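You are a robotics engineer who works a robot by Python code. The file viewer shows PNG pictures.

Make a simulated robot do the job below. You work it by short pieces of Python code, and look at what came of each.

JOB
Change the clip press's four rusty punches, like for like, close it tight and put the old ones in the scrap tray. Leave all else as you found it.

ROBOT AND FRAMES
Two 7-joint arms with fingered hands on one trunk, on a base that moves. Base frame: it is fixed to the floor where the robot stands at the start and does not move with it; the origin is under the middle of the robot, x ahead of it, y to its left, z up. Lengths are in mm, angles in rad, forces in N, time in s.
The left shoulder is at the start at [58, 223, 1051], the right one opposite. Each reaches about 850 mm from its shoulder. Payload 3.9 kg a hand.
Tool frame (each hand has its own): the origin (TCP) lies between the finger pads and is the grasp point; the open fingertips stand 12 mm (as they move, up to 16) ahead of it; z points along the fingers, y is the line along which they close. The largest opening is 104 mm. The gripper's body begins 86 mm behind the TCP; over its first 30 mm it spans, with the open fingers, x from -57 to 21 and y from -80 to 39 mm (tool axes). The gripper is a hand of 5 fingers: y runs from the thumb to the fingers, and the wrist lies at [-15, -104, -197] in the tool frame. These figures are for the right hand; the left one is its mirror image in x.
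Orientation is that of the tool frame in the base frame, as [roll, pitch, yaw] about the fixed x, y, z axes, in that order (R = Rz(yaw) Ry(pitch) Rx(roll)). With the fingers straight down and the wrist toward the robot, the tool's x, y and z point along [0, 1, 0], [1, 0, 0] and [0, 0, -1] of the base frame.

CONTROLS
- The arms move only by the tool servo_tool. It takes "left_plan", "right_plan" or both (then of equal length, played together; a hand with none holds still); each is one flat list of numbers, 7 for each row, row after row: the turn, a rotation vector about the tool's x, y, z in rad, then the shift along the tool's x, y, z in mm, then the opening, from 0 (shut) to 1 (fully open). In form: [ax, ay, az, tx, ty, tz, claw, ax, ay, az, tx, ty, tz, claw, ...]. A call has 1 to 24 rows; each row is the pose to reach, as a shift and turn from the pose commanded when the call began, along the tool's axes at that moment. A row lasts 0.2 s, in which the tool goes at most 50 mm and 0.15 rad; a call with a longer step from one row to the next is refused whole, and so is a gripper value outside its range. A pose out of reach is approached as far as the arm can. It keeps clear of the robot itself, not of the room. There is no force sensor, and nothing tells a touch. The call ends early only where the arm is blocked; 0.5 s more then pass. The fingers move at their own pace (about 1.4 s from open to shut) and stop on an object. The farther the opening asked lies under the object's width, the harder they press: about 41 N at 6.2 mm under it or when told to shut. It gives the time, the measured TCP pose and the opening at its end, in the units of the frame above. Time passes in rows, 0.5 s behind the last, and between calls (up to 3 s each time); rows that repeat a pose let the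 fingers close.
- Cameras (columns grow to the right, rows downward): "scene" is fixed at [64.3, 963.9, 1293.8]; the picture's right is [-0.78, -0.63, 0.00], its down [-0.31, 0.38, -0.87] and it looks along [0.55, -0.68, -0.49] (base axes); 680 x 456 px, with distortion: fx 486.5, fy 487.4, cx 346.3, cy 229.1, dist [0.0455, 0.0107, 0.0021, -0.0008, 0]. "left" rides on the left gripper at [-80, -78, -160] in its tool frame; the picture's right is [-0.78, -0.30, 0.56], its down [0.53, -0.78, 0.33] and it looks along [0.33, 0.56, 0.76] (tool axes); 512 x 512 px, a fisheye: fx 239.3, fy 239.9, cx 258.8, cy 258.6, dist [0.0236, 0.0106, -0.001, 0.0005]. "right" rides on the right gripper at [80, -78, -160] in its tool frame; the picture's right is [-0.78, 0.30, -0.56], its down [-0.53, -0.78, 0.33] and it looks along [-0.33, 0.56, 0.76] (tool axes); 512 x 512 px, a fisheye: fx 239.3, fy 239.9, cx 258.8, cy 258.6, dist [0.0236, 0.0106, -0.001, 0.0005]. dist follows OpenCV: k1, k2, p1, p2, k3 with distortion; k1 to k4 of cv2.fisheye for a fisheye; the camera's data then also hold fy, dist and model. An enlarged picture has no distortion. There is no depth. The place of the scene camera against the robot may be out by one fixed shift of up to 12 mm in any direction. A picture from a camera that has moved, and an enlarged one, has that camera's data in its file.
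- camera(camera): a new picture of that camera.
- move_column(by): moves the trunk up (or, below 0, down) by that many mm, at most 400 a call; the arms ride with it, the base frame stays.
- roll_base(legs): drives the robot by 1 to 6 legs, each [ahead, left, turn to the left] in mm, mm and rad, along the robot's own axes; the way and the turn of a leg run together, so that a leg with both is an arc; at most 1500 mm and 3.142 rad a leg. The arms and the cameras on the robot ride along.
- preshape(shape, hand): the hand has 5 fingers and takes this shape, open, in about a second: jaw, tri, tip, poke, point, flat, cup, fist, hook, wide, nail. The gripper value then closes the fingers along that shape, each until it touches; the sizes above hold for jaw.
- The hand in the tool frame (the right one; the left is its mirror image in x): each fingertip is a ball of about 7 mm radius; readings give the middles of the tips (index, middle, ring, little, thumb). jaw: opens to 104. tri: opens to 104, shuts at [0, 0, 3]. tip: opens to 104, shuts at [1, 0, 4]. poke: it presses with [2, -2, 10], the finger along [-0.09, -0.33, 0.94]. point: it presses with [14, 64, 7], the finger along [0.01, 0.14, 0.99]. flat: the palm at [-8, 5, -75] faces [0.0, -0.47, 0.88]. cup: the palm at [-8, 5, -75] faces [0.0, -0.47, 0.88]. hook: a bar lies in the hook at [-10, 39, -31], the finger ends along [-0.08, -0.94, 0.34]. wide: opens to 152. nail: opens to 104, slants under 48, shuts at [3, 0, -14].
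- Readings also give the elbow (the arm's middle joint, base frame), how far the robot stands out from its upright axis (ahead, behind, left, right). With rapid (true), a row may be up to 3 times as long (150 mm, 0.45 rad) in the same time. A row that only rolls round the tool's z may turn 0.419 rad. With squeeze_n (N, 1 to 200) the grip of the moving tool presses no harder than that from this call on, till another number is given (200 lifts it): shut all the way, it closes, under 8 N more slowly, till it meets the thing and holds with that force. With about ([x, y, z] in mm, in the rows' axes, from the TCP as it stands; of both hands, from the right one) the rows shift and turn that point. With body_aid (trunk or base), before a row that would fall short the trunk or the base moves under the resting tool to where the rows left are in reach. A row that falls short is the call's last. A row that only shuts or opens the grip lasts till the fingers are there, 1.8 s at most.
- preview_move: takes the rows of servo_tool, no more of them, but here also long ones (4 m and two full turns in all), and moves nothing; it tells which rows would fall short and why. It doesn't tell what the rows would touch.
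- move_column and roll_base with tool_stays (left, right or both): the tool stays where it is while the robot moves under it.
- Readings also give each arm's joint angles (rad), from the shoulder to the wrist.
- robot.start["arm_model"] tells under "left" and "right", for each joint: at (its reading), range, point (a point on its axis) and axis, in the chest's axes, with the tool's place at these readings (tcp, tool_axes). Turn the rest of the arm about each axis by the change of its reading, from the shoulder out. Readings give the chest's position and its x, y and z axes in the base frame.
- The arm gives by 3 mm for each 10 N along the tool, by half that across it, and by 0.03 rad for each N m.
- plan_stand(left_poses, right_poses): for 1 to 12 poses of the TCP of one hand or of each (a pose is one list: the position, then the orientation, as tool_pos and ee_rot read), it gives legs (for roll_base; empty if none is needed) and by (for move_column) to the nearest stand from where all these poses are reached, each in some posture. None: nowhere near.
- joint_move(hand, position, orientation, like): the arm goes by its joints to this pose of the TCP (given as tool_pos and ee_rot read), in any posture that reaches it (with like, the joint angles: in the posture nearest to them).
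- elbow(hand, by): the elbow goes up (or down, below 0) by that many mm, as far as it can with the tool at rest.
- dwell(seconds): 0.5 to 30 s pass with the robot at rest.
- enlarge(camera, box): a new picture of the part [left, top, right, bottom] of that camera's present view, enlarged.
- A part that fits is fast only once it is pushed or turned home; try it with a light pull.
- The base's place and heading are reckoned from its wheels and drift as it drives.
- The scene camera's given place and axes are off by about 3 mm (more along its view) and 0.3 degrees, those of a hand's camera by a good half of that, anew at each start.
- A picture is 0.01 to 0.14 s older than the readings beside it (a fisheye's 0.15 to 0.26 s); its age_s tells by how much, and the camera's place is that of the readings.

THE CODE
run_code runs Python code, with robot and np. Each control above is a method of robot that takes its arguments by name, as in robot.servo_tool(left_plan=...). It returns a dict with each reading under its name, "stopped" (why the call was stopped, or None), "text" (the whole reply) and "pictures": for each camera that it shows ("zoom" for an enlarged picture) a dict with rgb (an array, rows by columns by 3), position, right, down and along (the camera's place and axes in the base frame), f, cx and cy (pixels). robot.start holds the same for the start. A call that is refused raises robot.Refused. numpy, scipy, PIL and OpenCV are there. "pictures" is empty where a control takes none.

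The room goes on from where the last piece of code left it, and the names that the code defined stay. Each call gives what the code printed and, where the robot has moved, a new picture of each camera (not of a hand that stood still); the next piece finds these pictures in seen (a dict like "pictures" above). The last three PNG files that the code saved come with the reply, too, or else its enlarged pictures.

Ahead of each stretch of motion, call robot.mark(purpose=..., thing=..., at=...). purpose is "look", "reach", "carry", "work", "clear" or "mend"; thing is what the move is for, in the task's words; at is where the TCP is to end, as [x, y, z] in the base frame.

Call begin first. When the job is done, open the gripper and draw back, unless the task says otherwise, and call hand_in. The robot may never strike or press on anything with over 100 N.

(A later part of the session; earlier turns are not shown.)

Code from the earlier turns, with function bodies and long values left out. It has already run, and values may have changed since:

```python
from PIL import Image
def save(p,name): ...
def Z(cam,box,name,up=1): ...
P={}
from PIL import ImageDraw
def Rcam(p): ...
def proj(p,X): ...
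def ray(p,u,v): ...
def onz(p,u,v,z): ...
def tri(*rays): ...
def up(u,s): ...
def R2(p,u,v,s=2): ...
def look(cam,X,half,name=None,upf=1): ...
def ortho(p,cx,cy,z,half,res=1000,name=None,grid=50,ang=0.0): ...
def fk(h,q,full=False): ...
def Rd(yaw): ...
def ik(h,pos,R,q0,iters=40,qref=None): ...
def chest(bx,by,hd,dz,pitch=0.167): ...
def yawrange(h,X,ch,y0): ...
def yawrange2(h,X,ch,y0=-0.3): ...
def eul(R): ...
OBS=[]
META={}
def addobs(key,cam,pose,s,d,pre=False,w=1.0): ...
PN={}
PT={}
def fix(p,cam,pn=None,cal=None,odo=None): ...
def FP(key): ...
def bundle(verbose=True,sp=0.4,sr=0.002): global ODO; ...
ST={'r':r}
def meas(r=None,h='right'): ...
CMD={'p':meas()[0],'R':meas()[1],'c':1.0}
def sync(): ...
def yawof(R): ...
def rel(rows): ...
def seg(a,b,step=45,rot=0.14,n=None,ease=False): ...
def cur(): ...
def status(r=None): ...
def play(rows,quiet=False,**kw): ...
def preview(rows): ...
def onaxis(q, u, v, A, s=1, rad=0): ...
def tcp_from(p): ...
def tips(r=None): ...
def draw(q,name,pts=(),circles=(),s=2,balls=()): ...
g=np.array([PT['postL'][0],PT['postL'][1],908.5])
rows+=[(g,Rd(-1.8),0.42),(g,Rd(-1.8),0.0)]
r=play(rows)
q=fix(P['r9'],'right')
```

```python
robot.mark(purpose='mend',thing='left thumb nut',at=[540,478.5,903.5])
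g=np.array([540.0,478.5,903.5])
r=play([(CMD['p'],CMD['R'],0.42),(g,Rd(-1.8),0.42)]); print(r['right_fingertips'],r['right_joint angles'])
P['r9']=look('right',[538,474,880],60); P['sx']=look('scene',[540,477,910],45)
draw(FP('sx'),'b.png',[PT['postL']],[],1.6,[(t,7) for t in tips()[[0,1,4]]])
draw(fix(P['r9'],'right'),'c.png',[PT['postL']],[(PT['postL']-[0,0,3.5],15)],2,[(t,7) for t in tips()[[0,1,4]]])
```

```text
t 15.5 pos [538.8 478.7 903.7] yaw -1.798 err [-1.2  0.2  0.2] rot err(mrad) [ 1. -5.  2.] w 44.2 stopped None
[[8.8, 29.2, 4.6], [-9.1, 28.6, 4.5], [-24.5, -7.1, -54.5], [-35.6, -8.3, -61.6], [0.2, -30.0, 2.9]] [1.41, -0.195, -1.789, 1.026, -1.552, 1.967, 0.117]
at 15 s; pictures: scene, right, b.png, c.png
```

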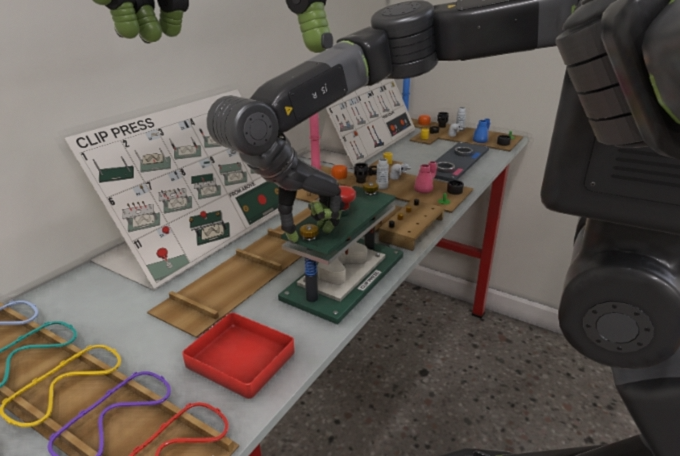

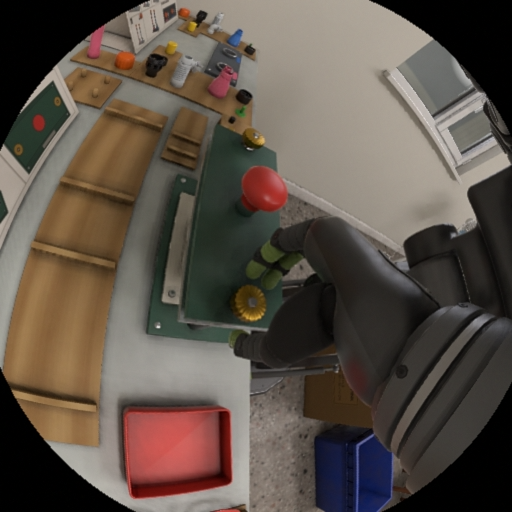

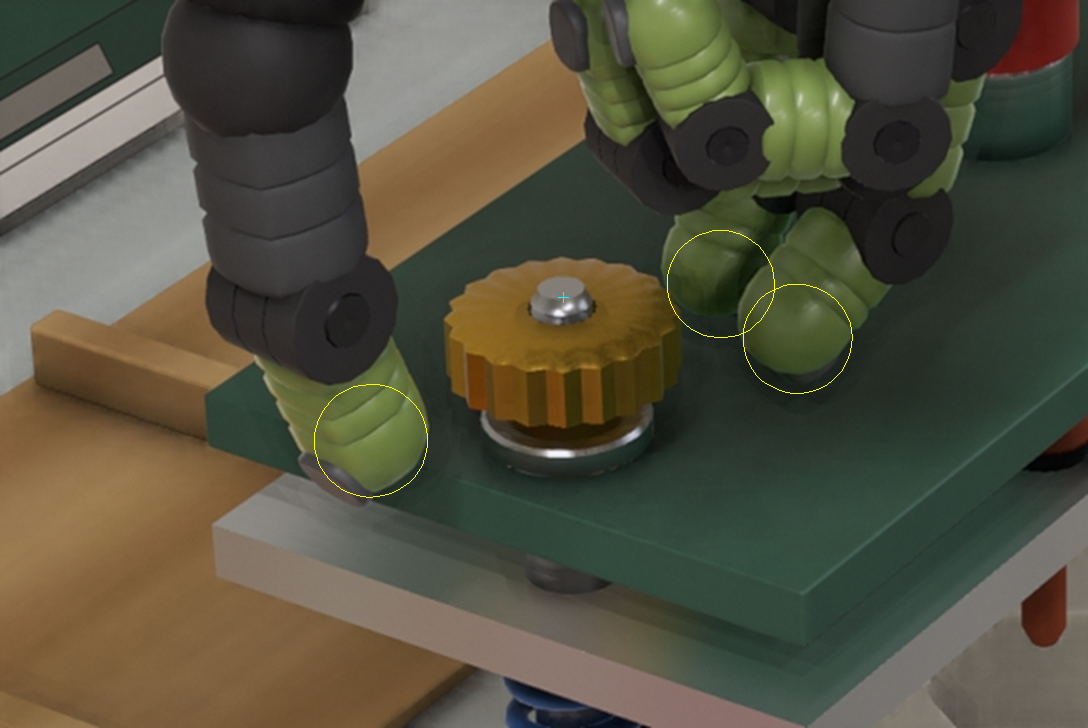

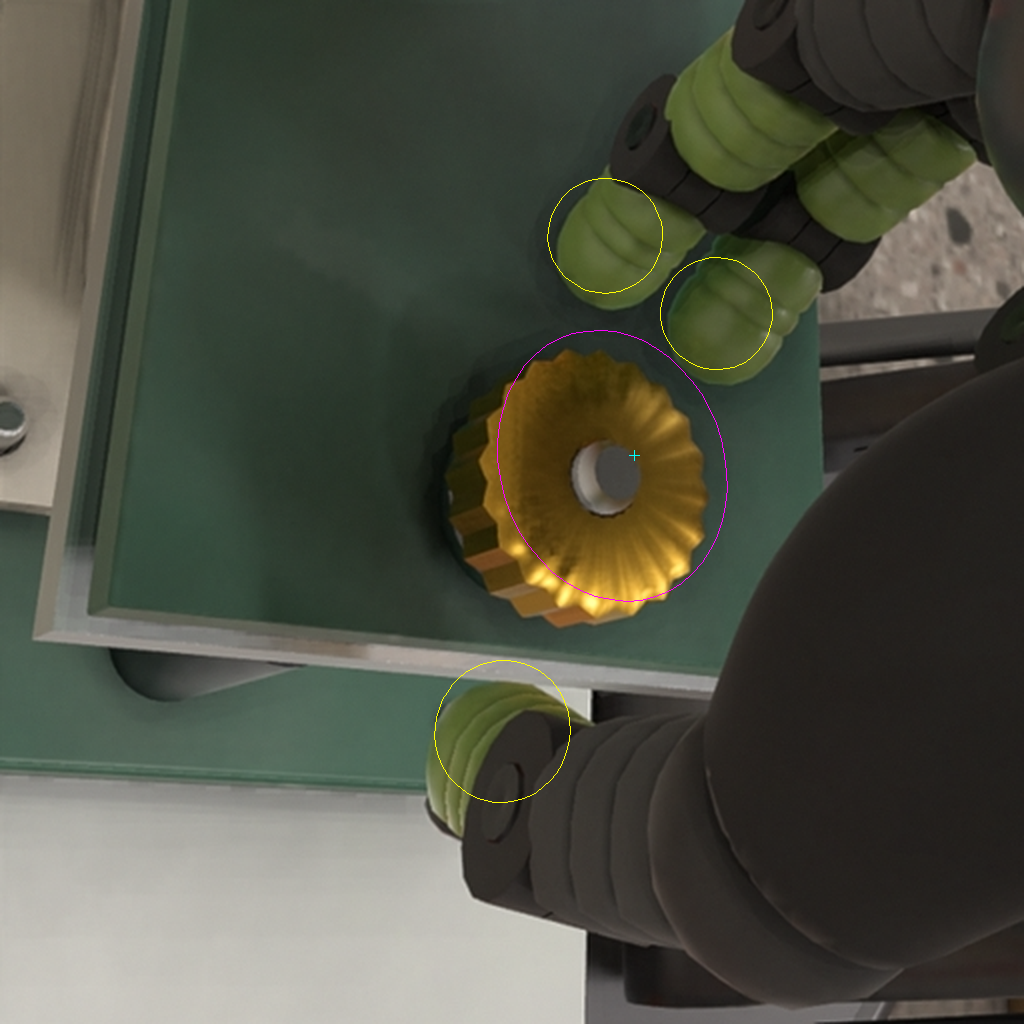

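```python
addobs('r9','right','rf',2,dict(postL=(618,475),topBL=(110,606)))
robot.mark(purpose='work',thing='left thumb nut',at=[540,478.5,904])
r=play([(g,Rd(-1.8),0.0)]); print(r['right_fingertips'])
P['sx']=look('scene',[540,477,910],45,'a.png',1.6)
if r['right_gripper_width']>24.5:
    r=play([(g+[0,0,0.7*t],Rd(-1.8+3.0*t),0.0) for t in np.arange(1,9)/8]); print(r['right_fingertips'],r['right_joint angles'],r['chest position'])
    P['sx']=look('scene',[540,477,910],45,'b.png',1.6)
    P['r10']=look('right',[538,474,880],70,'c.png',2)
```

```text
t 17.4 pos [535.3 480.1 903.2] yaw -1.799 err [-4.7  1.6 -0.3] rot err(mrad) [ 1. -2.  1.] w 16.0 stopped None
[[11.9, 19.2, 3.8], [-10.8, 10.4, 1.7], [-25.0, -6.6, -63.4], [-35.2, -7.1, -68.5], [1.6, -16.6, 2.1]]
at 17 s; pictures: scene, right, a.png
```

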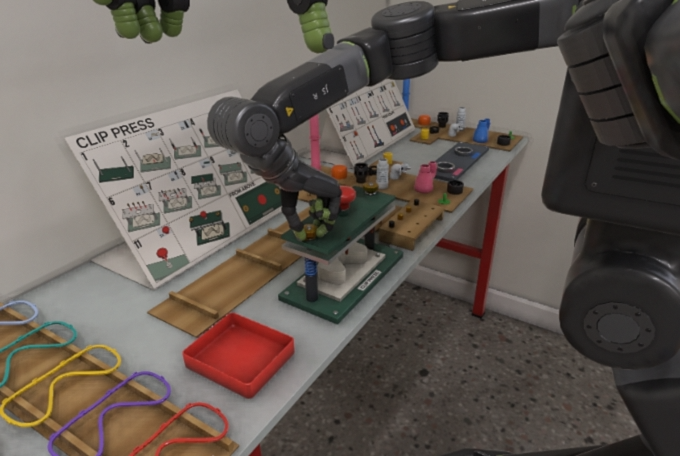

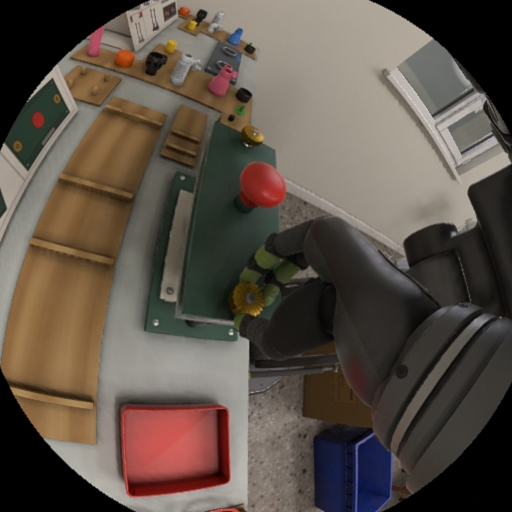

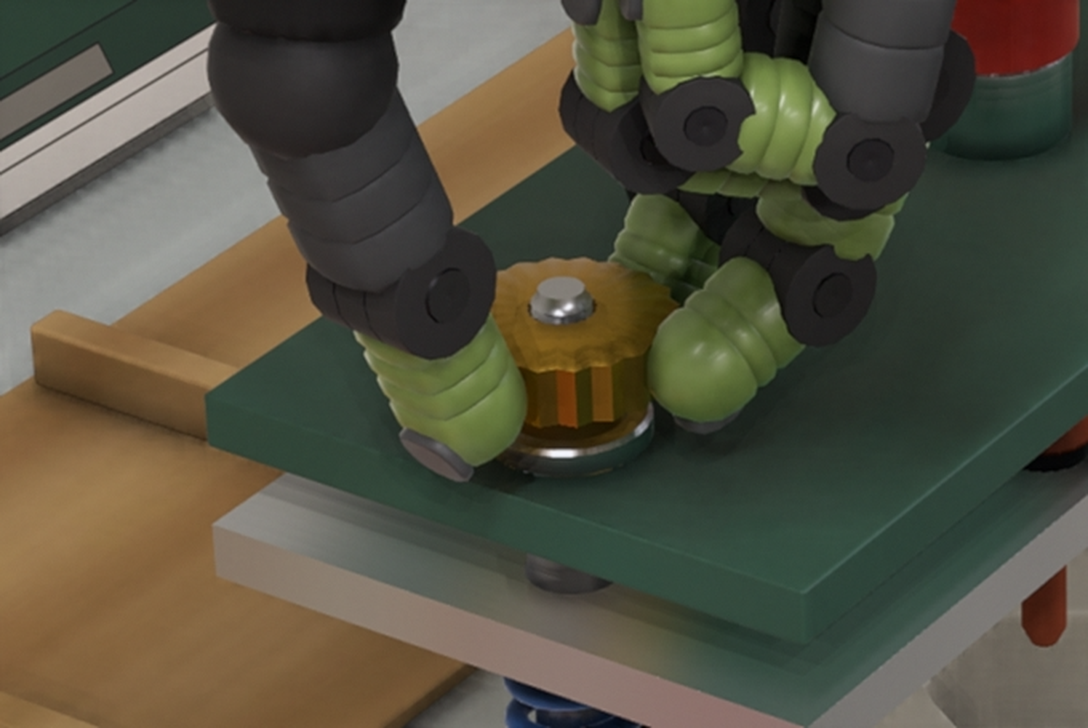

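```python
r=play([(g+[0,0,0.7*t],Rd(-1.8+3.0*t),0.0) for t in np.arange(1,11)/10]); print(r['right_fingertips'],r['right_joint angles'],r['chest position'])
P['sx']=look('scene',[540,477,910],45,'b.png',1.6)
P['r10']=look('right',[538,474,880],70,'c.png',2)
```

```text
t 20.2 pos [533.7 487.2 904.6] yaw 1.211 err [-6.3  8.7  0.4] rot err(mrad) [11.  1. 11.] w 1.3 stopped None
[[8.1, 1.9, 1.7], [-8.2, 14.3, 5.7], [-24.5, -3.8, -66.1], [-36.5, -5.8, -71.7], [-1.2, 19.4, -10.9]] [1.698, 0.349, -2.147, 1.876, -2.251, 0.517, -2.166] [116.8, 363.7, 1230.4]
at 20 s; pictures: scene, right, b.png, c.png
```

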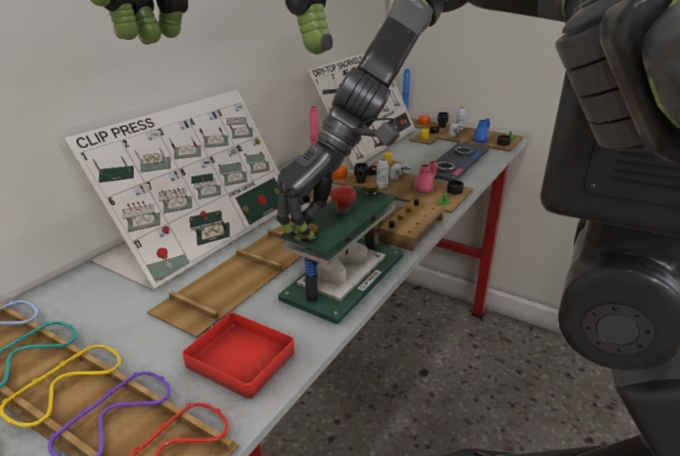

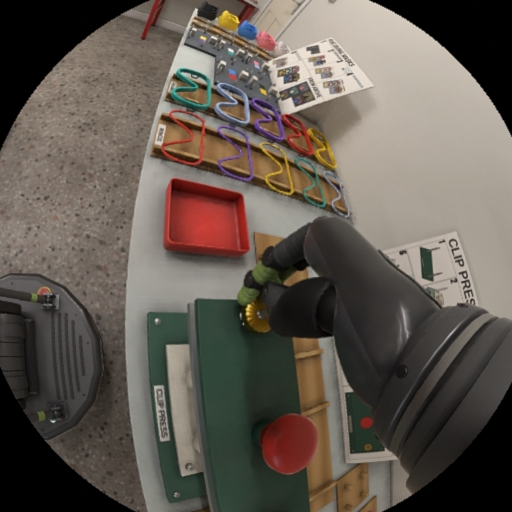

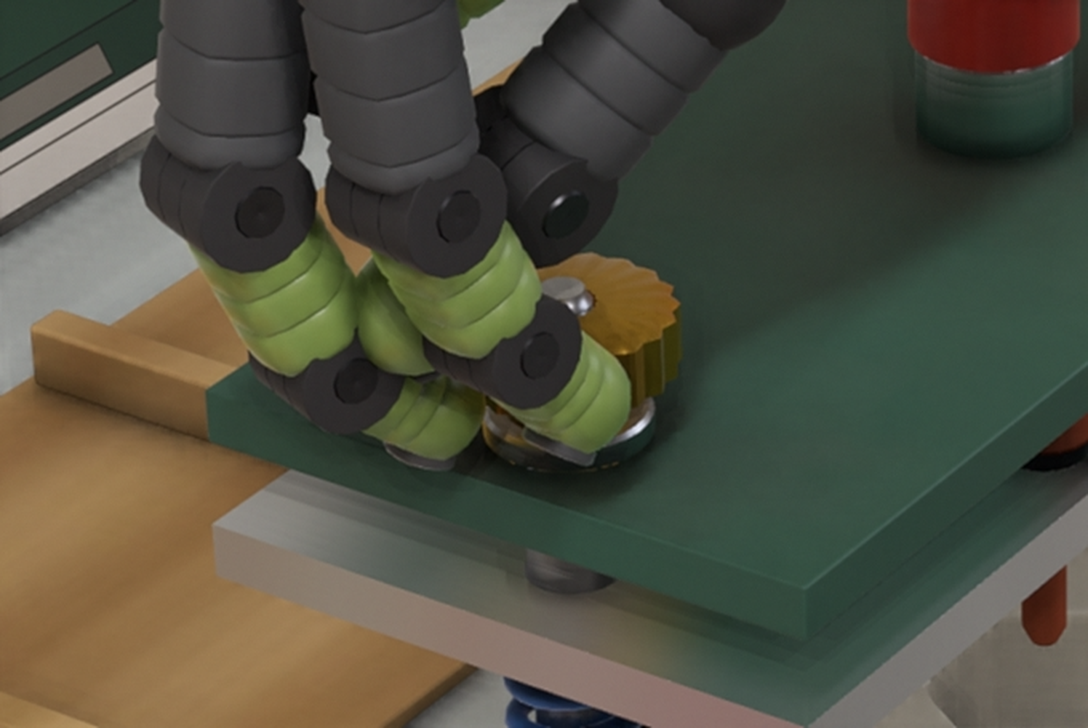

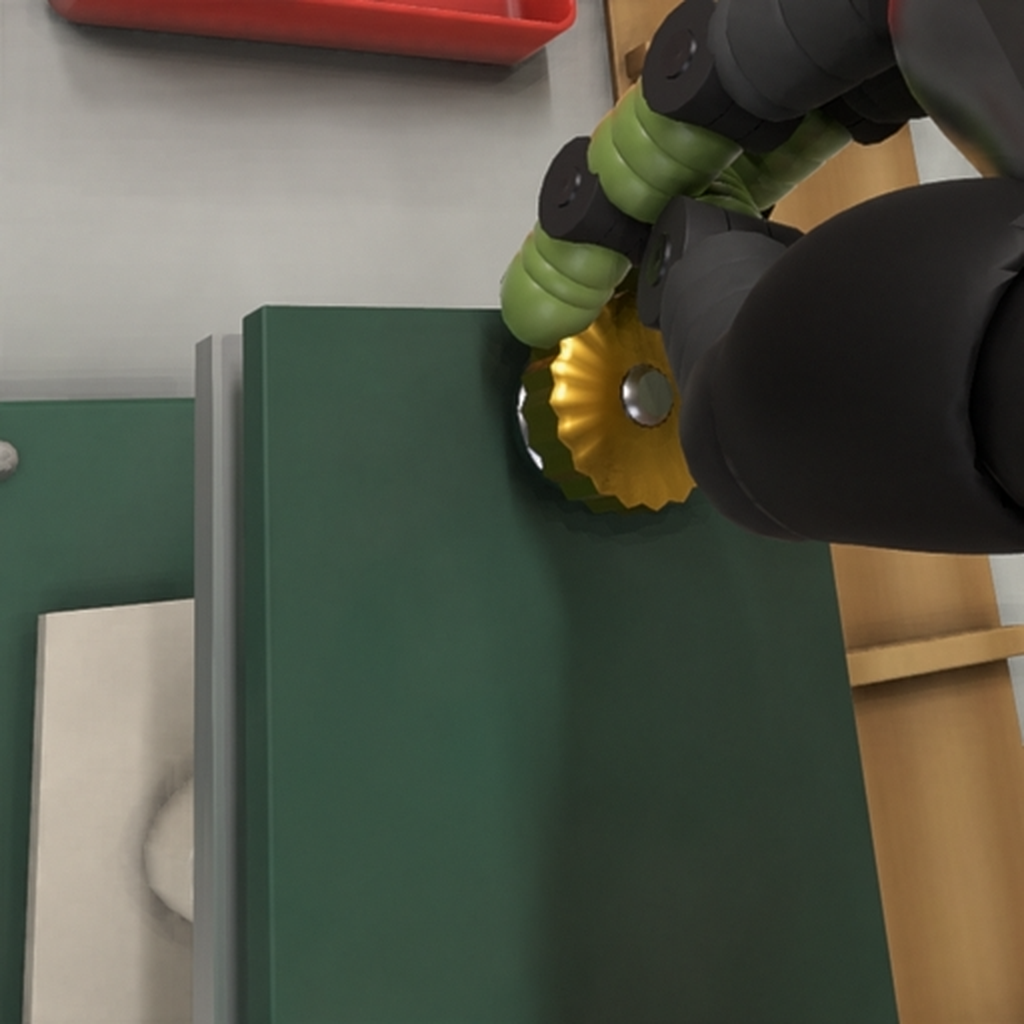

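```python
addobs('r10','right','rg',2,dict(postL=(652,397),topFL=(265,307)))
robot.mark(purpose='mend',thing='left thumb nut',at=[540,478.5,904])
rows=[(g+[-4,6,8],Rd(1.2),0.05),(g+[-4,6,24],Rd(1.2),0.05),(g+[0,0,26],Rd(1.2),0.42)]
r=play(rows,squeeze_n=14); print(r['right_fingertips'])
P['sx']=look('scene',[540,477,910],45,'b.png',1.6)
P['r11']=look('right',[538,474,860],90,'c.png',2)
P['r12']=look('right',[555,340,860],90,'a.png',2)
```

```text
t 21.2 pos [536.9 477.7 928.7] yaw 1.204 err [-3.1 -0.8 -0.8] rot err(mrad) [ 0. -3.  4.] w 37.0 stopped None
[[8.9, 28.0, 3.8], [-9.0, 28.0, 4.1], [-25.1, -6.9, -55.0], [-37.7, -7.5, -63.0], [-0.1, -27.7, 3.5]]
at 21 s; pictures: scene, right, b.png, c.png, a.png
```

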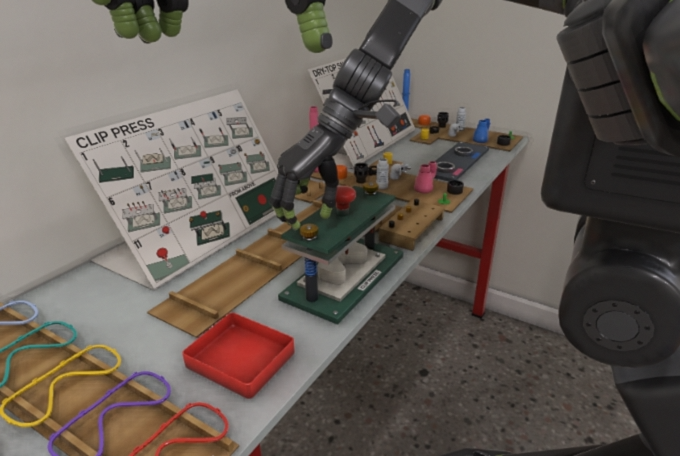

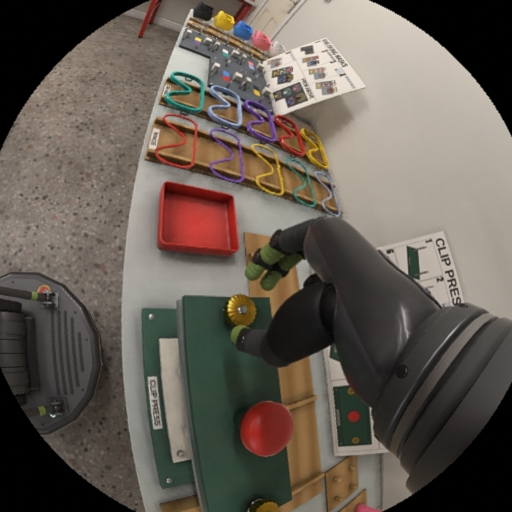

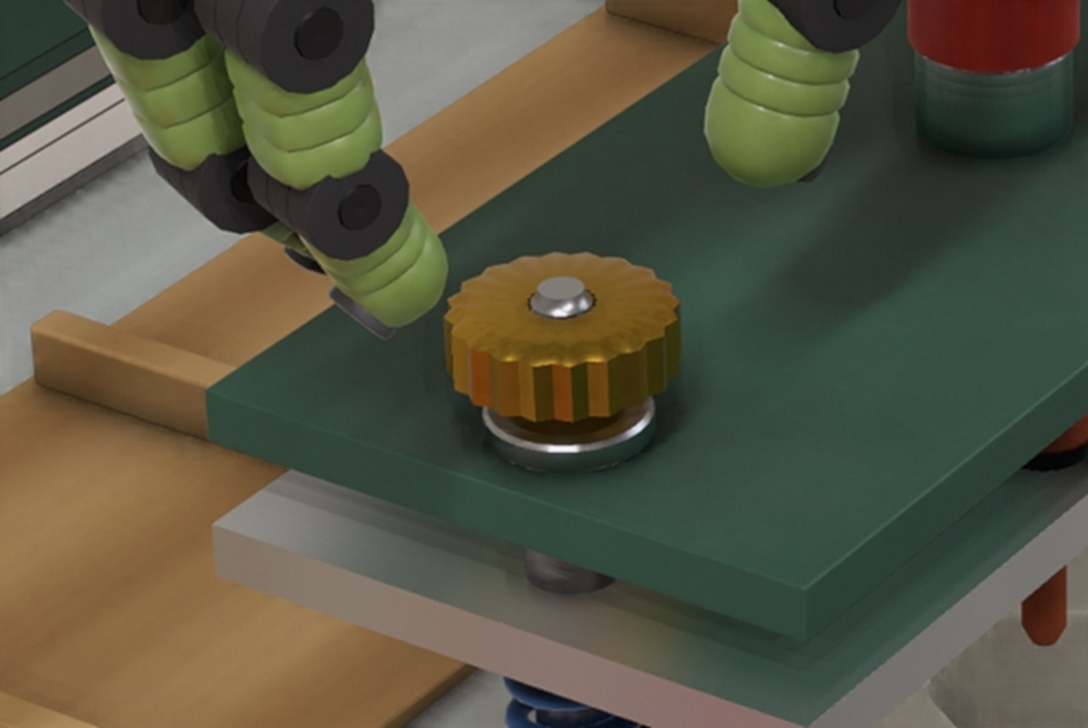

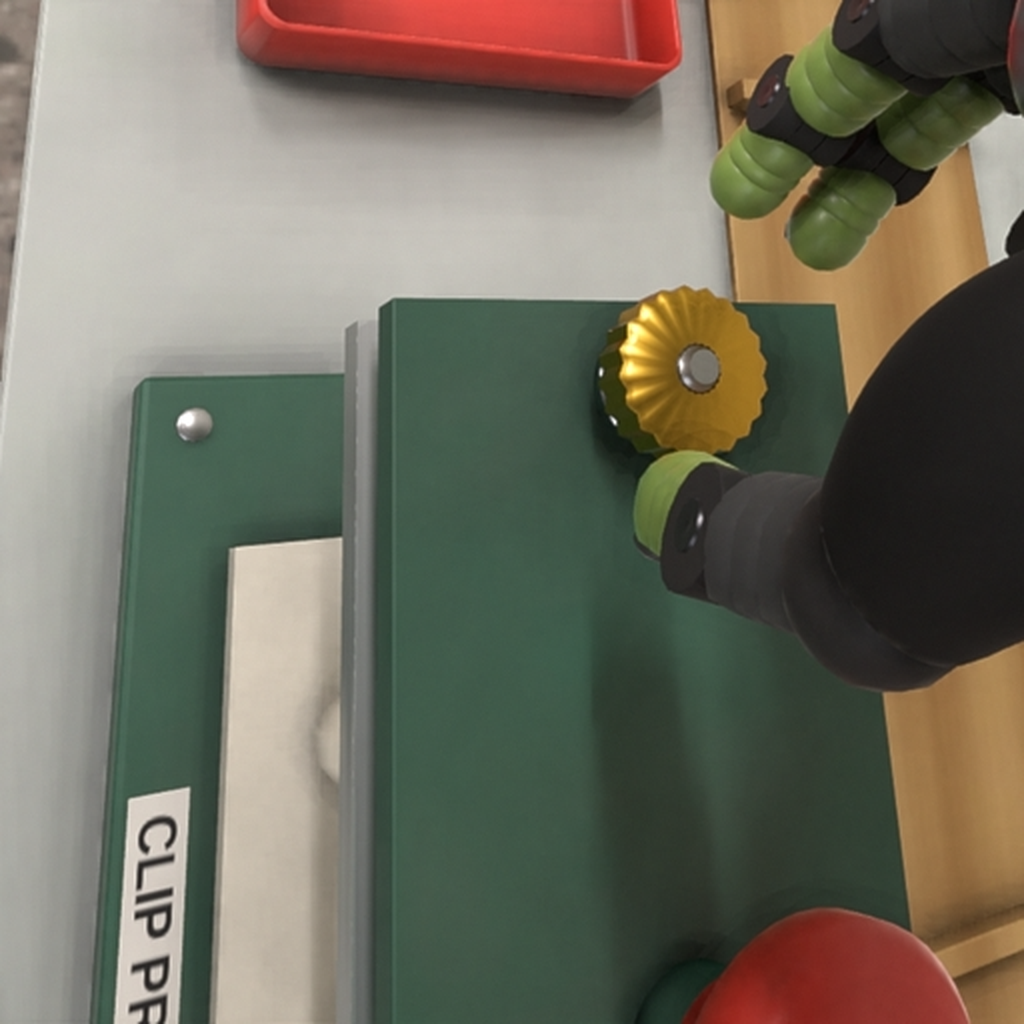

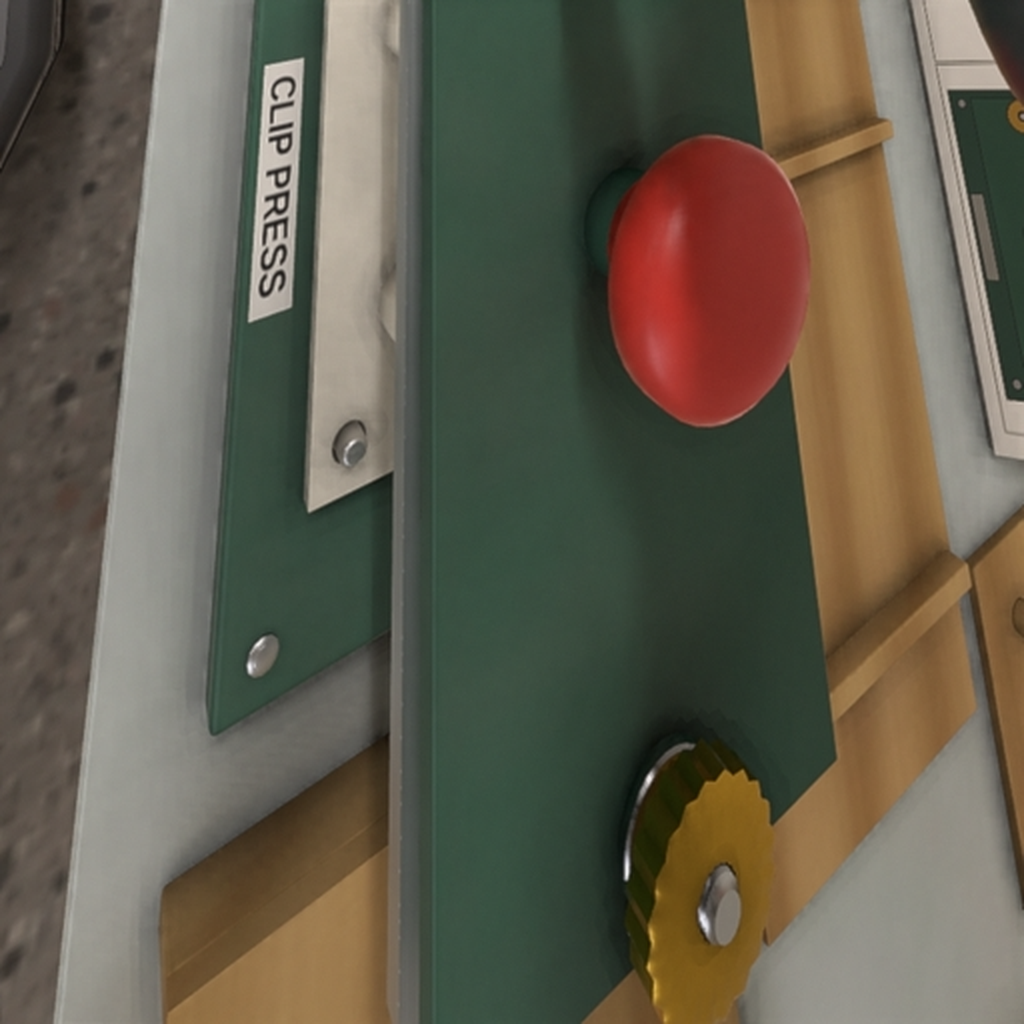

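```python
addobs('r11','right','rh',2,dict(postL=(703,367),screwFL=(195,425)))
addobs('r12','right','rh',2,dict(postR=(727,916),screwFR=(262,655),topBR=(836,760)))
OBS[:]=[o for o in OBS if not(o[0]=='r10')]; META.pop('r10')
bundle(True,sp=0.8)
print({k:v[:3] for k,v in PN.items()})
print(np.linalg.norm(PT['postL']-PT['postR']),np.linalg.norm(PT['hole0']-PT['hole3']))
print(ST['r']['text'])
```

```text
hole0 [521.14 198.29 784.28] [0.89 1.09 2.13]
hole1 [526.45 156.76 784.21] [0.96 1.21 2.16]
hole2 [531.72 115.38 784.24] [1.05 1.34 2.2 ]
hole3 [536.88  73.6  783.94] [1.12 1.51 2.23]
new0 [562.52 203.74 795.57] [0.93 1.08 2.12]
new1 [567.84 162.27 795.33] [0.97 1.21 2.14]
new2 [573.02 121.03 795.55] [1.02 1.33 2.14]
new3 [578.51  79.49 795.52] [1.12 1.5  2.2 ]
postL [540.36 478.96 909.88] [0.47 0.48 1.73]
postR [566.07 277.48 909.82] [0.69 0.85 1.77]
screwBL [586.57 495.74 767.08] [0.57 0.58 2.25]
screwBR [614.75 272.71 768.07] [0.82 0.94 2.18]
screwFL [483.77 482.66 767.82] [0.56 0.55 2.08]
screwFR [512.17 259.54 767.21] [0.77 0.91 2.11]
topBL [584.55 500.27 888.27] [0.5  0.5  1.84]
topBR [613.74 267.77 888.25] [0.75 0.9  1.83]
topFL [492.43 488.17 888.15] [0.52 0.51 1.82]
topFR [521.81 255.52 887.82] [0.75 0.91 1.83]
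rms 0.9028578183890643 [('l1', 'topFR', array([-1.6, -3.1])), ('l_up1', 'topBR', array([1.5, 2.1])), ('l_up1', 'topFR', array([-2.2, -3.5])), ('s1', 'postR', array([0.4, 2.3])), ('s1', 'topFL', array([ 1.1, -2.4]))]
right [ 0.77 -0.98  0.77] [ 0.74 -0.38 -1.14]
left [-0.53 -1.17  1.09] [2.21 0.49 1.49]
scene [ -0.92   4.95 -10.3 ] [ 4.73  3.45 -1.23]
odo [-2.06 -0.76  0.36] sd right [0.97 0.7  1.11] [1.61 1.44 1.85]
{'la': array([-0.16, -0.14, -0.09]), 'lb': array([ 0.  ,  0.22, -0.12]), 'lc': array([0.54, 0.07, 0.18]), 'ra': array([ 0.54, -0.05,  0.49]), 'rb': array([-0.38, -0.03, -0.41]), 'rc': array([0.18, 0.61, 0.23]), 'rd': array([-0.39,  0.09,  0.15]), 're': array([ 0.61,  0.76, -0.49]), 'rf': array([-0.99, -1.62,  0.34]), 'rh': array([ 0.02, -0.36, -0.28])}
203.11483485968864 125.68039479832424
time_s: 21.2
left_tool_pos: [315.4, 766.3, 1250.8]
left_ee_rot: [3.14, 0.005, 1.779]
left_gripper_width: 103.6
left_shape: jaw
left_fingertips: [[-6.1, 57.7, 3.1], [11.2, 59.4, 4.0], [28.0, 60.0, 0.2], [42.8, 56.6, -19.2], [-0.4, -59.3, 1.5]]
left_joint angles: [1.021, 1.965, -0.22, 2.306, 1.96, -1.447, 0.599]
left_elbow: [-42.9, 859.6, 1317.8]
right_tool_pos: [536.9, 477.7, 928.7]
right_ee_rot: [3.14, 0.003, 2.775]
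right_gripper_width: 37.0
right_shape: tri
right_fingertips: [[8.9, 28.0, 3.8], [-9.0, 28.0, 4.1], [-25.1, -6.9, -55.0], [-37.7, -7.5, -63.0], [-0.1, -27.7, 3.5]]
right_joint angles: [1.777, 0.353, -2.161, 1.904, -2.178, 0.518, -2.18]
right_elbow: [525.6, 114.1, 1287.1]
right joints allow a turn about the tool's z of: [5.934, -0.175]
trunk travel left (down, up): [-345.0, 46.0]
robot x, y, heading: [146.0, 364.3, 0.21]
stands out: [471.0, 337.0, 608.0, 390.0]
chest position: [120.0, 357.6, 1235.0]
chest axes: [[0.9786, 0.2058, -0.0081], [-0.2058, 0.9786, -0.0017], [0.0075, 0.0034, 1.0]]
at 21 s; pictures: none, as the robot has not moved
```

```python
CMD['p']=CMD['p']+[-2.1,-0.3,-0.3]
gL=np.array([540.4,479.0,904.0])
robot.mark(purpose='work',thing='left thumb nut',at=list(gL))
Y0,Y1=-1.65,1.25
p0=CMD['p'].copy()
rows=[(p0+(gL-p0)*t,Rd(1.2+(Y0-1.2)*t),0.42) for t in np.arange(1,8)/7]
rows+=[(gL,Rd(Y0),0.42),(gL,Rd(Y0),0.0)]
r=play(rows,squeeze_n=14); print(r['right_fingertips'])
P['sx']=look('scene',[540,477,910],45,'b.png',1.6)
P['rx']=look('right',[538,474,880],60,'c.png',2)
```

```text
Traceback (most recent call last):
  File "code27", line 8, in <module>
    r=play(rows,squeeze_n=14); print(r['right_fingertips'])
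  File "code15", line 26, in play
    r=robot.servo_tool(right_plan=rel(part),**kw); ST['r']=r
Refused: row 1 steps farther than a row can; nothing moved
at 21 s; pictures: scene
```

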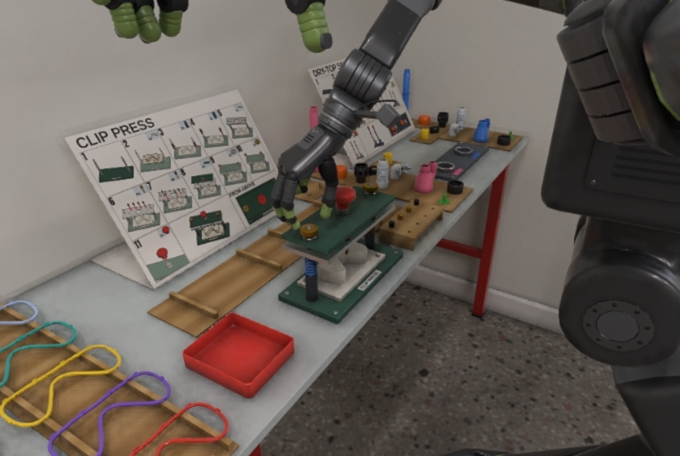

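```python
rows=[(p0,Rd(1.2+(Y0+0.26-1.2)*t),0.42) for t in np.arange(1,8)/7]
rows+=seg(rows[-1],(gL,Rd(Y0),0.42),n=2)
rows+=[(gL,Rd(Y0),0.42),(gL,Rd(Y0),0.0)]
r=play(rows,squeeze_n=14); print(r['right_fingertips'])
P['sx']=look('scene',[540,477,910],45,'b.png',1.6)
P['rx']=look('right',[538,474,880],60,'c.png',2)
```

```text
t 25.4 pos [540.1 480.1 903.1] yaw -1.646 err [-0.3  1.1 -0.9] rot err(mrad) [-7. -4.  4.] w 20.8 stopped None
[[9.2, 18.2, 4.1], [-9.3, 18.1, 3.2], [-24.6, -7.6, -60.2], [-36.1, -6.8, -67.1], [0.4, -18.0, 2.7]]
at 25 s; pictures: scene, right, b.png, c.png
```

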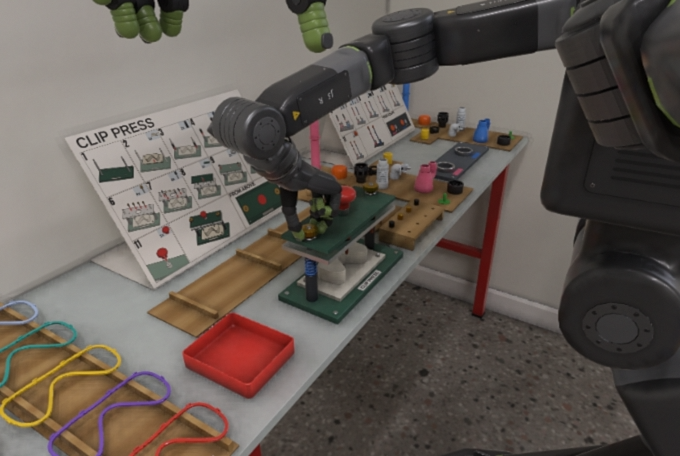

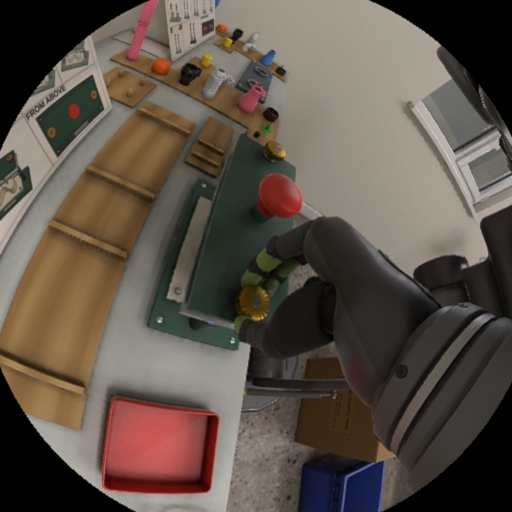

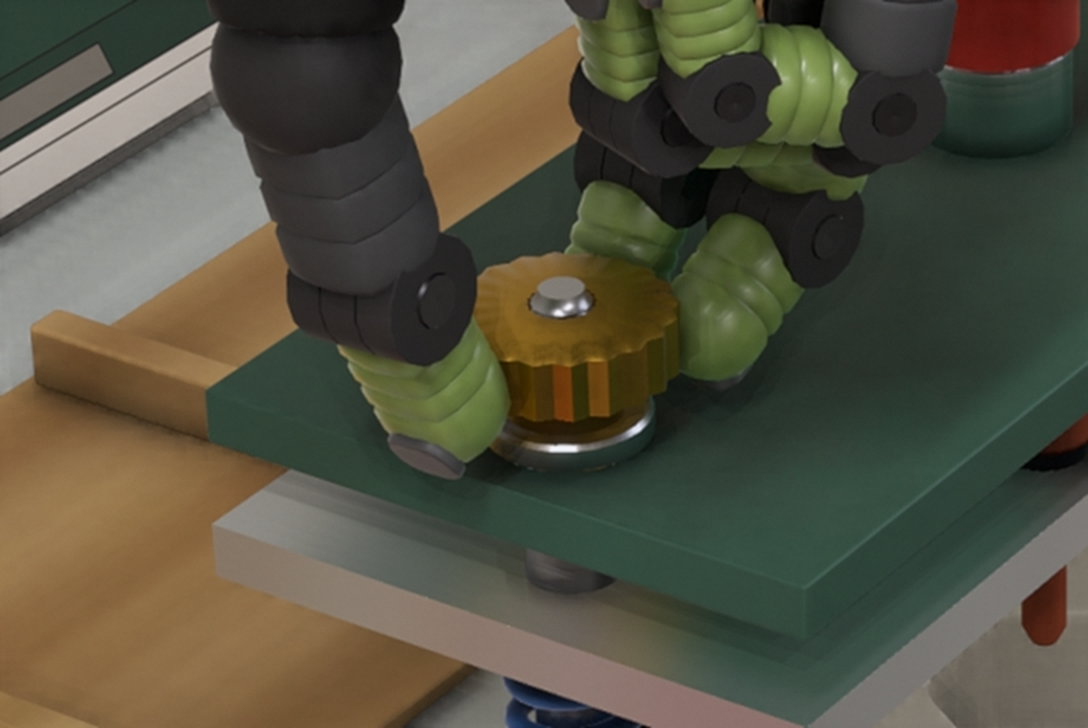

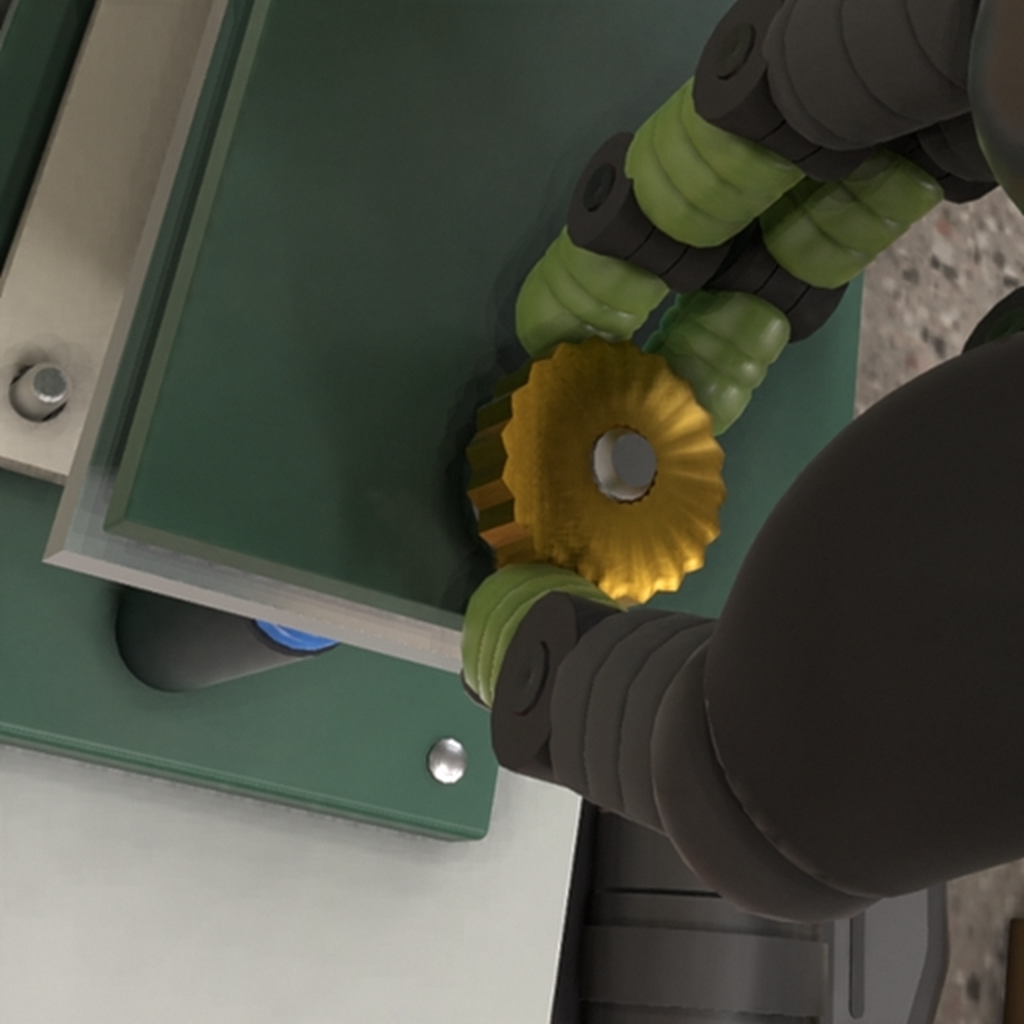

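```python
def stroke(g,ya,yb,dz,c=0.0,n=8): return [(g+[0,0,dz*t],Rd(ya+(yb-ya)*t),c) for t in np.arange(1,n+1)/n]
r=play(stroke(gL,Y0,Y1,1.0)); print(r['right_fingertips'])
P['sx']=look('scene',[540,477,910],45,'b.png',1.6)
P['rx']=look('right',[538,474,880],60,'c.png',2)
```

```text
t 27.5 pos [540.5 478.1 904.7] yaw 1.257 err [ 0.1 -0.9 -0.3] rot err(mrad) [-4. -9.  7.] w 20.1 stopped None
[[8.2, 17.6, 4.2], [-8.4, 16.9, 3.8], [-24.9, -4.2, -65.9], [-36.4, -4.5, -69.6], [1.0, -20.2, 2.7]]
at 28 s; pictures: scene, right, b.png, c.png
```

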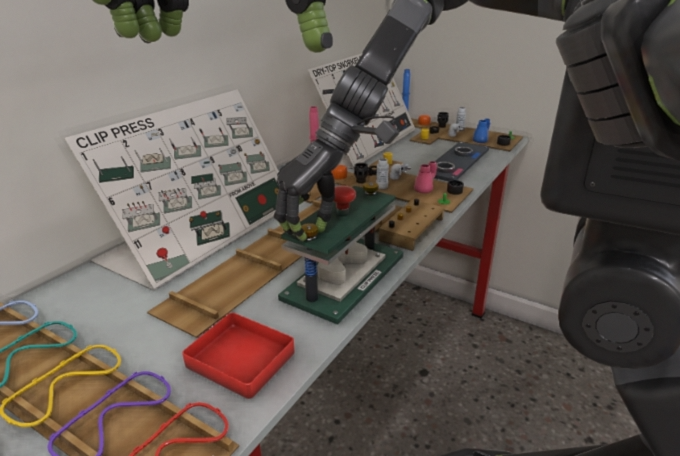

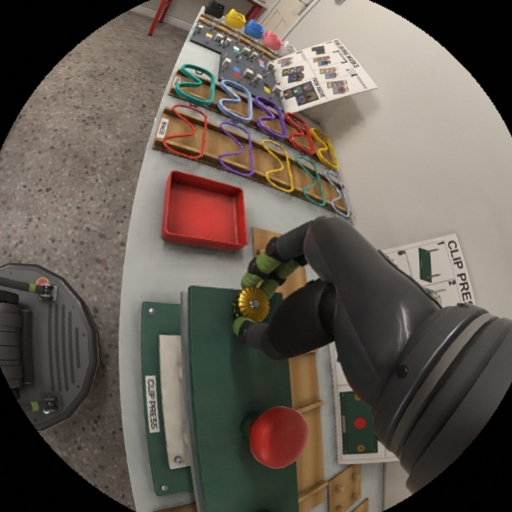

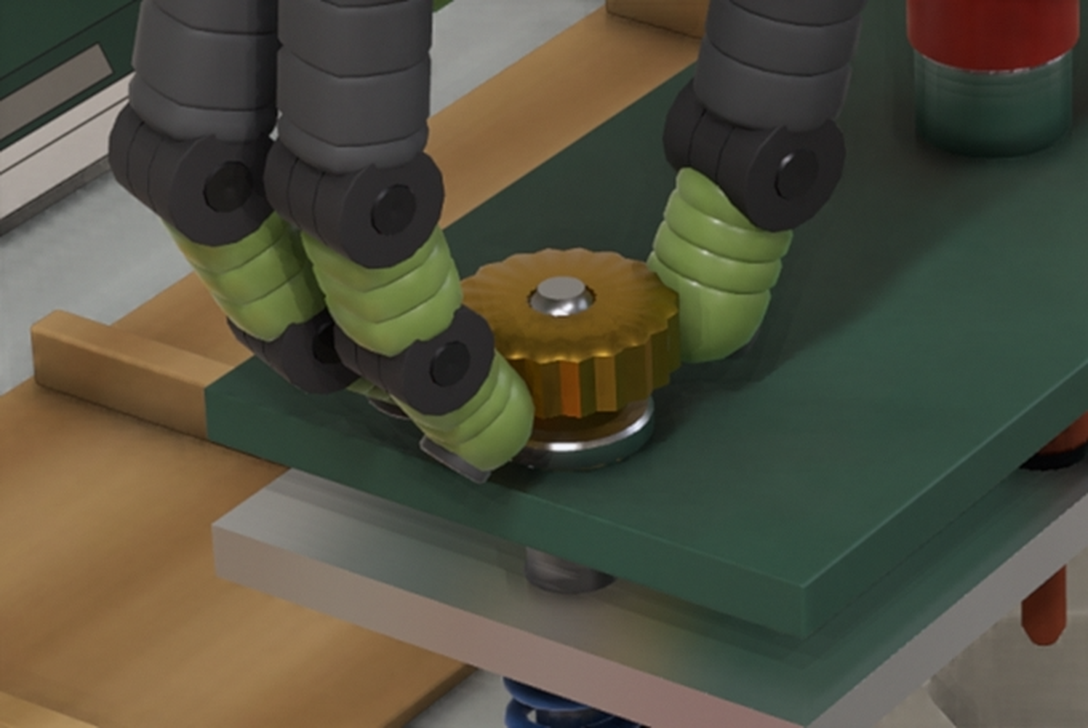

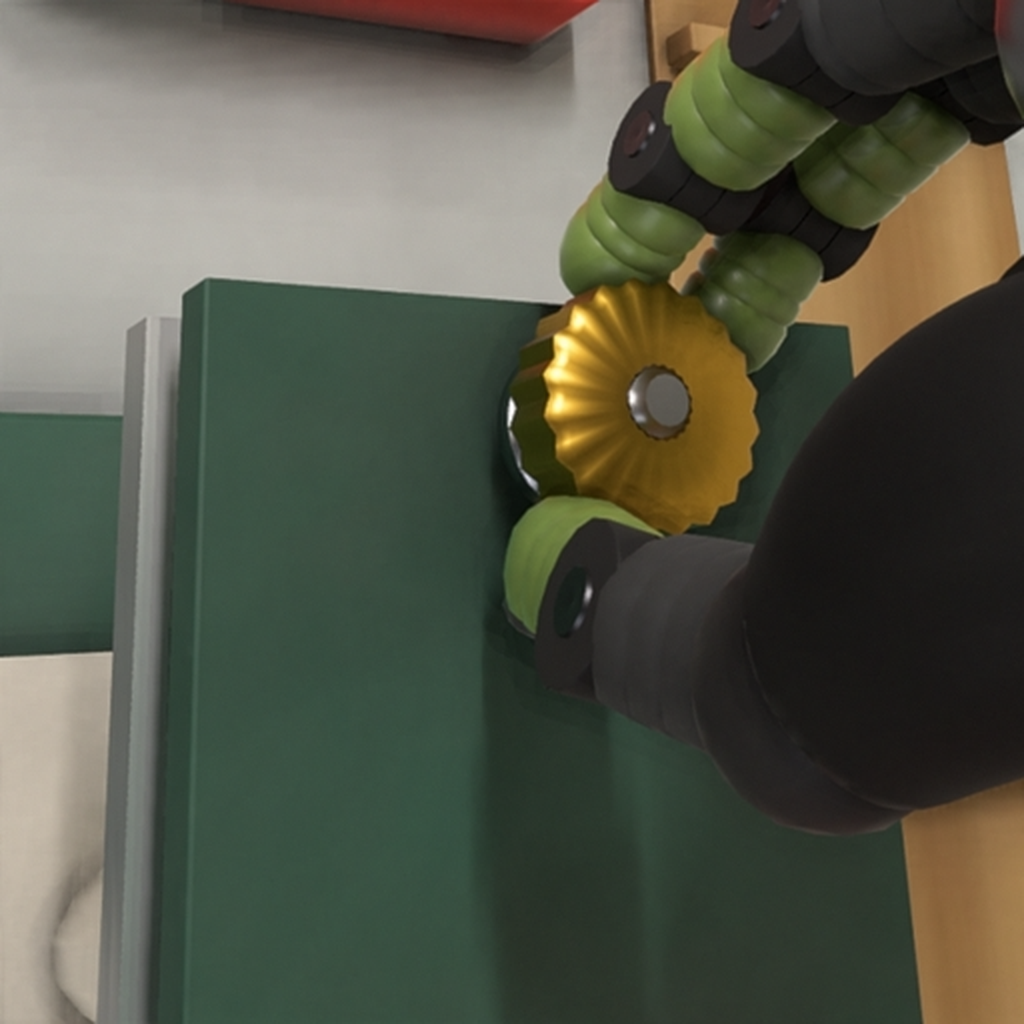

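```python
def nuttop(post,name=None):
    p=look('scene',[post[0]-0.4,post[1]-2,910],45,name,1.6); q=fix(p,'scene')
    im=p['rgb'].astype(float); gold=(im[...,0]-im[...,2])/(im.sum(2)+1)
    u0,v0=proj(q,post); u0=int(round(u0))
    col=gold[:,u0-8:u0+9].mean(1); thr=0.13
    vs=[v for v in range(max(1,int(v0)-150),int(v0)+40) if col[v]>thr and col[v-1]<=thr and col[v:v+5].min()>thr and im[v+3,u0,1]>0.55*im[v+3,u0,0]]
    out=[]
    for v in vs:
        vv=v-1+(thr-col[v-1])/(col[v]-col[v-1]); out.append(float(onaxis(q,u0,vv,post,1,-14.5)[0]))
    return out
print(nuttop(PT['postL']))
def cycle_un(g,Y0,Y1,pull=2.4):
    pc=CMD['p'].copy()
    rows=[(pc,Rd(Y1),0.40)]+stroke(pc,Y1,Y0,g[2]-pc[2],0.40,7)+[(g,Rd(Y0),0.12)]+stroke(g,Y0,Y1,pull,0.12,7)
    r=play(rows,squeeze_n=14); print(r['right_fingertips']); return r
r=cycle_un(gL+[0,0,1.2],Y0,Y1); print(nuttop(PT['postL'],'b.png'))
```

```text
[908.9, 899.3]
t 33.2 pos [541.8 477.8 905. ] yaw 1.259 err [ 1.4 -1.2 -2.6] rot err(mrad) [-6. -3.  9.] w 22.1 stopped None
[[8.9, 17.9, 4.0], [-8.9, 17.3, 4.3], [-24.9, -4.2, -65.9], [-36.3, -5.9, -71.4], [-0.5, -18.8, 3.0]]
[909.5, 899.8]
at 33 s; pictures: scene, b.png
```

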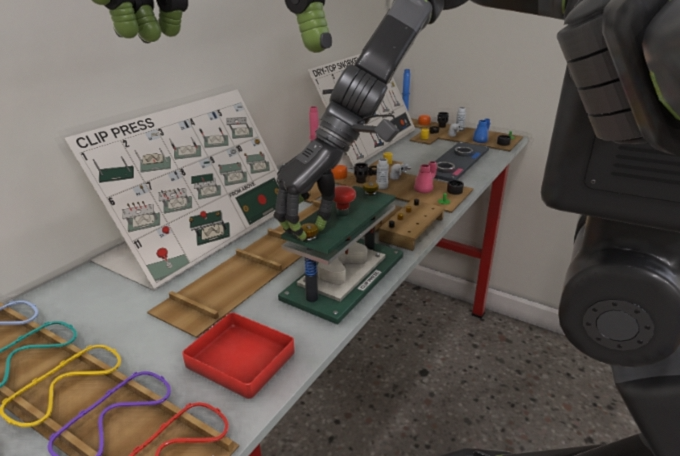

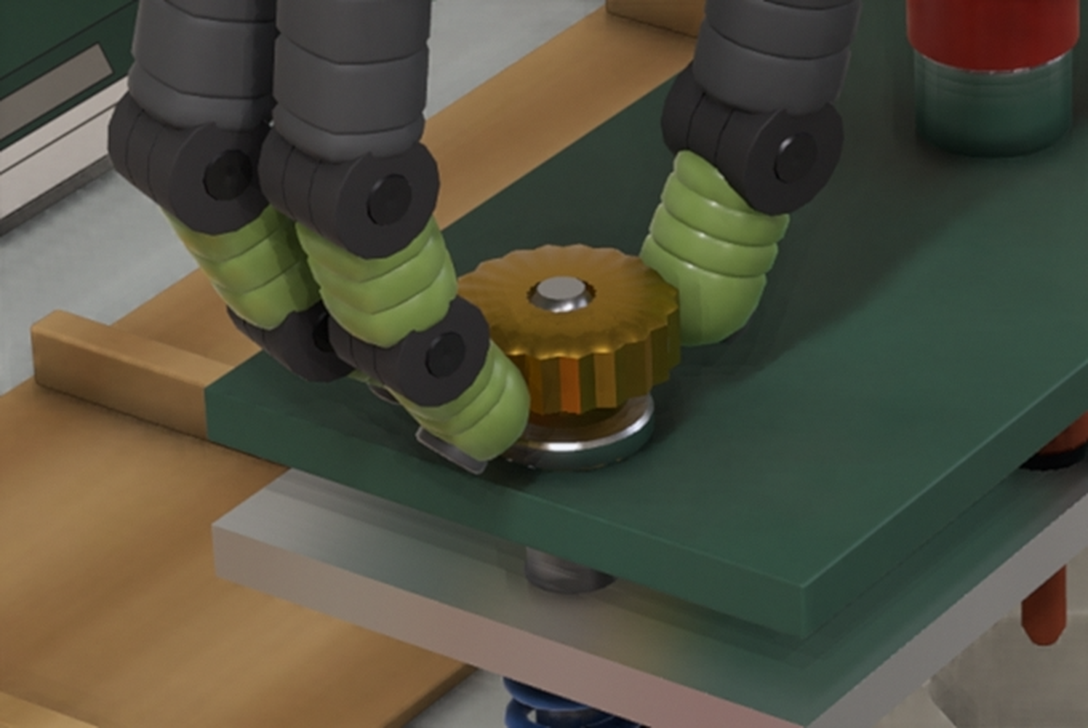

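```python
HIST={'L':[907.3,908.3,908.9,909.5],'R':[]}
def unscrew(key,post,Y0,Y1,n):
    H=HIST[key]
    for i in range(n):
        g=np.array([post[0],post[1],H[-1]-3.9])
        cycle_un(g,Y0,Y1); z=nuttop(post,'b.png'); z=[v for v in z if H[-1]-0.5<v<H[-1]+5]
        print('nut top',z)
        if not z: break
        H.append(z[0])
        if not 0.3<H[-1]-H[-2]<1.1: break
unscrew('L',PT['postL'],Y0,Y1,3)
```

```text
t 38.9 pos [541.8 477.9 907.3] yaw 1.260 err [ 1.44 -1.06 -0.7 ] rot err(mrad) [-3. -6. 10.] w 23.4 stopped None
[[9.3, 17.5, 2.8], [-9.5, 18.2, 2.6], [-25.0, -5.1, -65.5], [-36.7, -5.1, -69.9], [-0.5, -18.8, 3.0]]
nut top [910.1]
t 44.5 pos [539.6 479.2 906.7] yaw 1.258 err [-0.76  0.24 -1.9 ] rot err(mrad) [-4. -9.  8.] w 22.9 stopped None
[[9.0, 16.6, 4.5], [-8.9, 17.4, 3.0], [-24.9, -4.2, -66.4], [-36.8, -6.3, -71.2], [0.0, -19.3, 3.0]]
nut top [910.6]
t 50.2 pos [540.9 478.5 907.5] yaw 1.257 err [ 0.54 -0.46 -1.6 ] rot err(mrad) [-5. -7.  7.] w 22.7 stopped None
[[9.0, 16.6, 4.5], [-9.6, 17.2, 3.5], [-24.6, -4.9, -64.9], [-36.8, -6.3, -71.2], [-1.2, -19.9, 2.8]]
nut top [911.2]
at 50 s; pictures: scene, b.png
```

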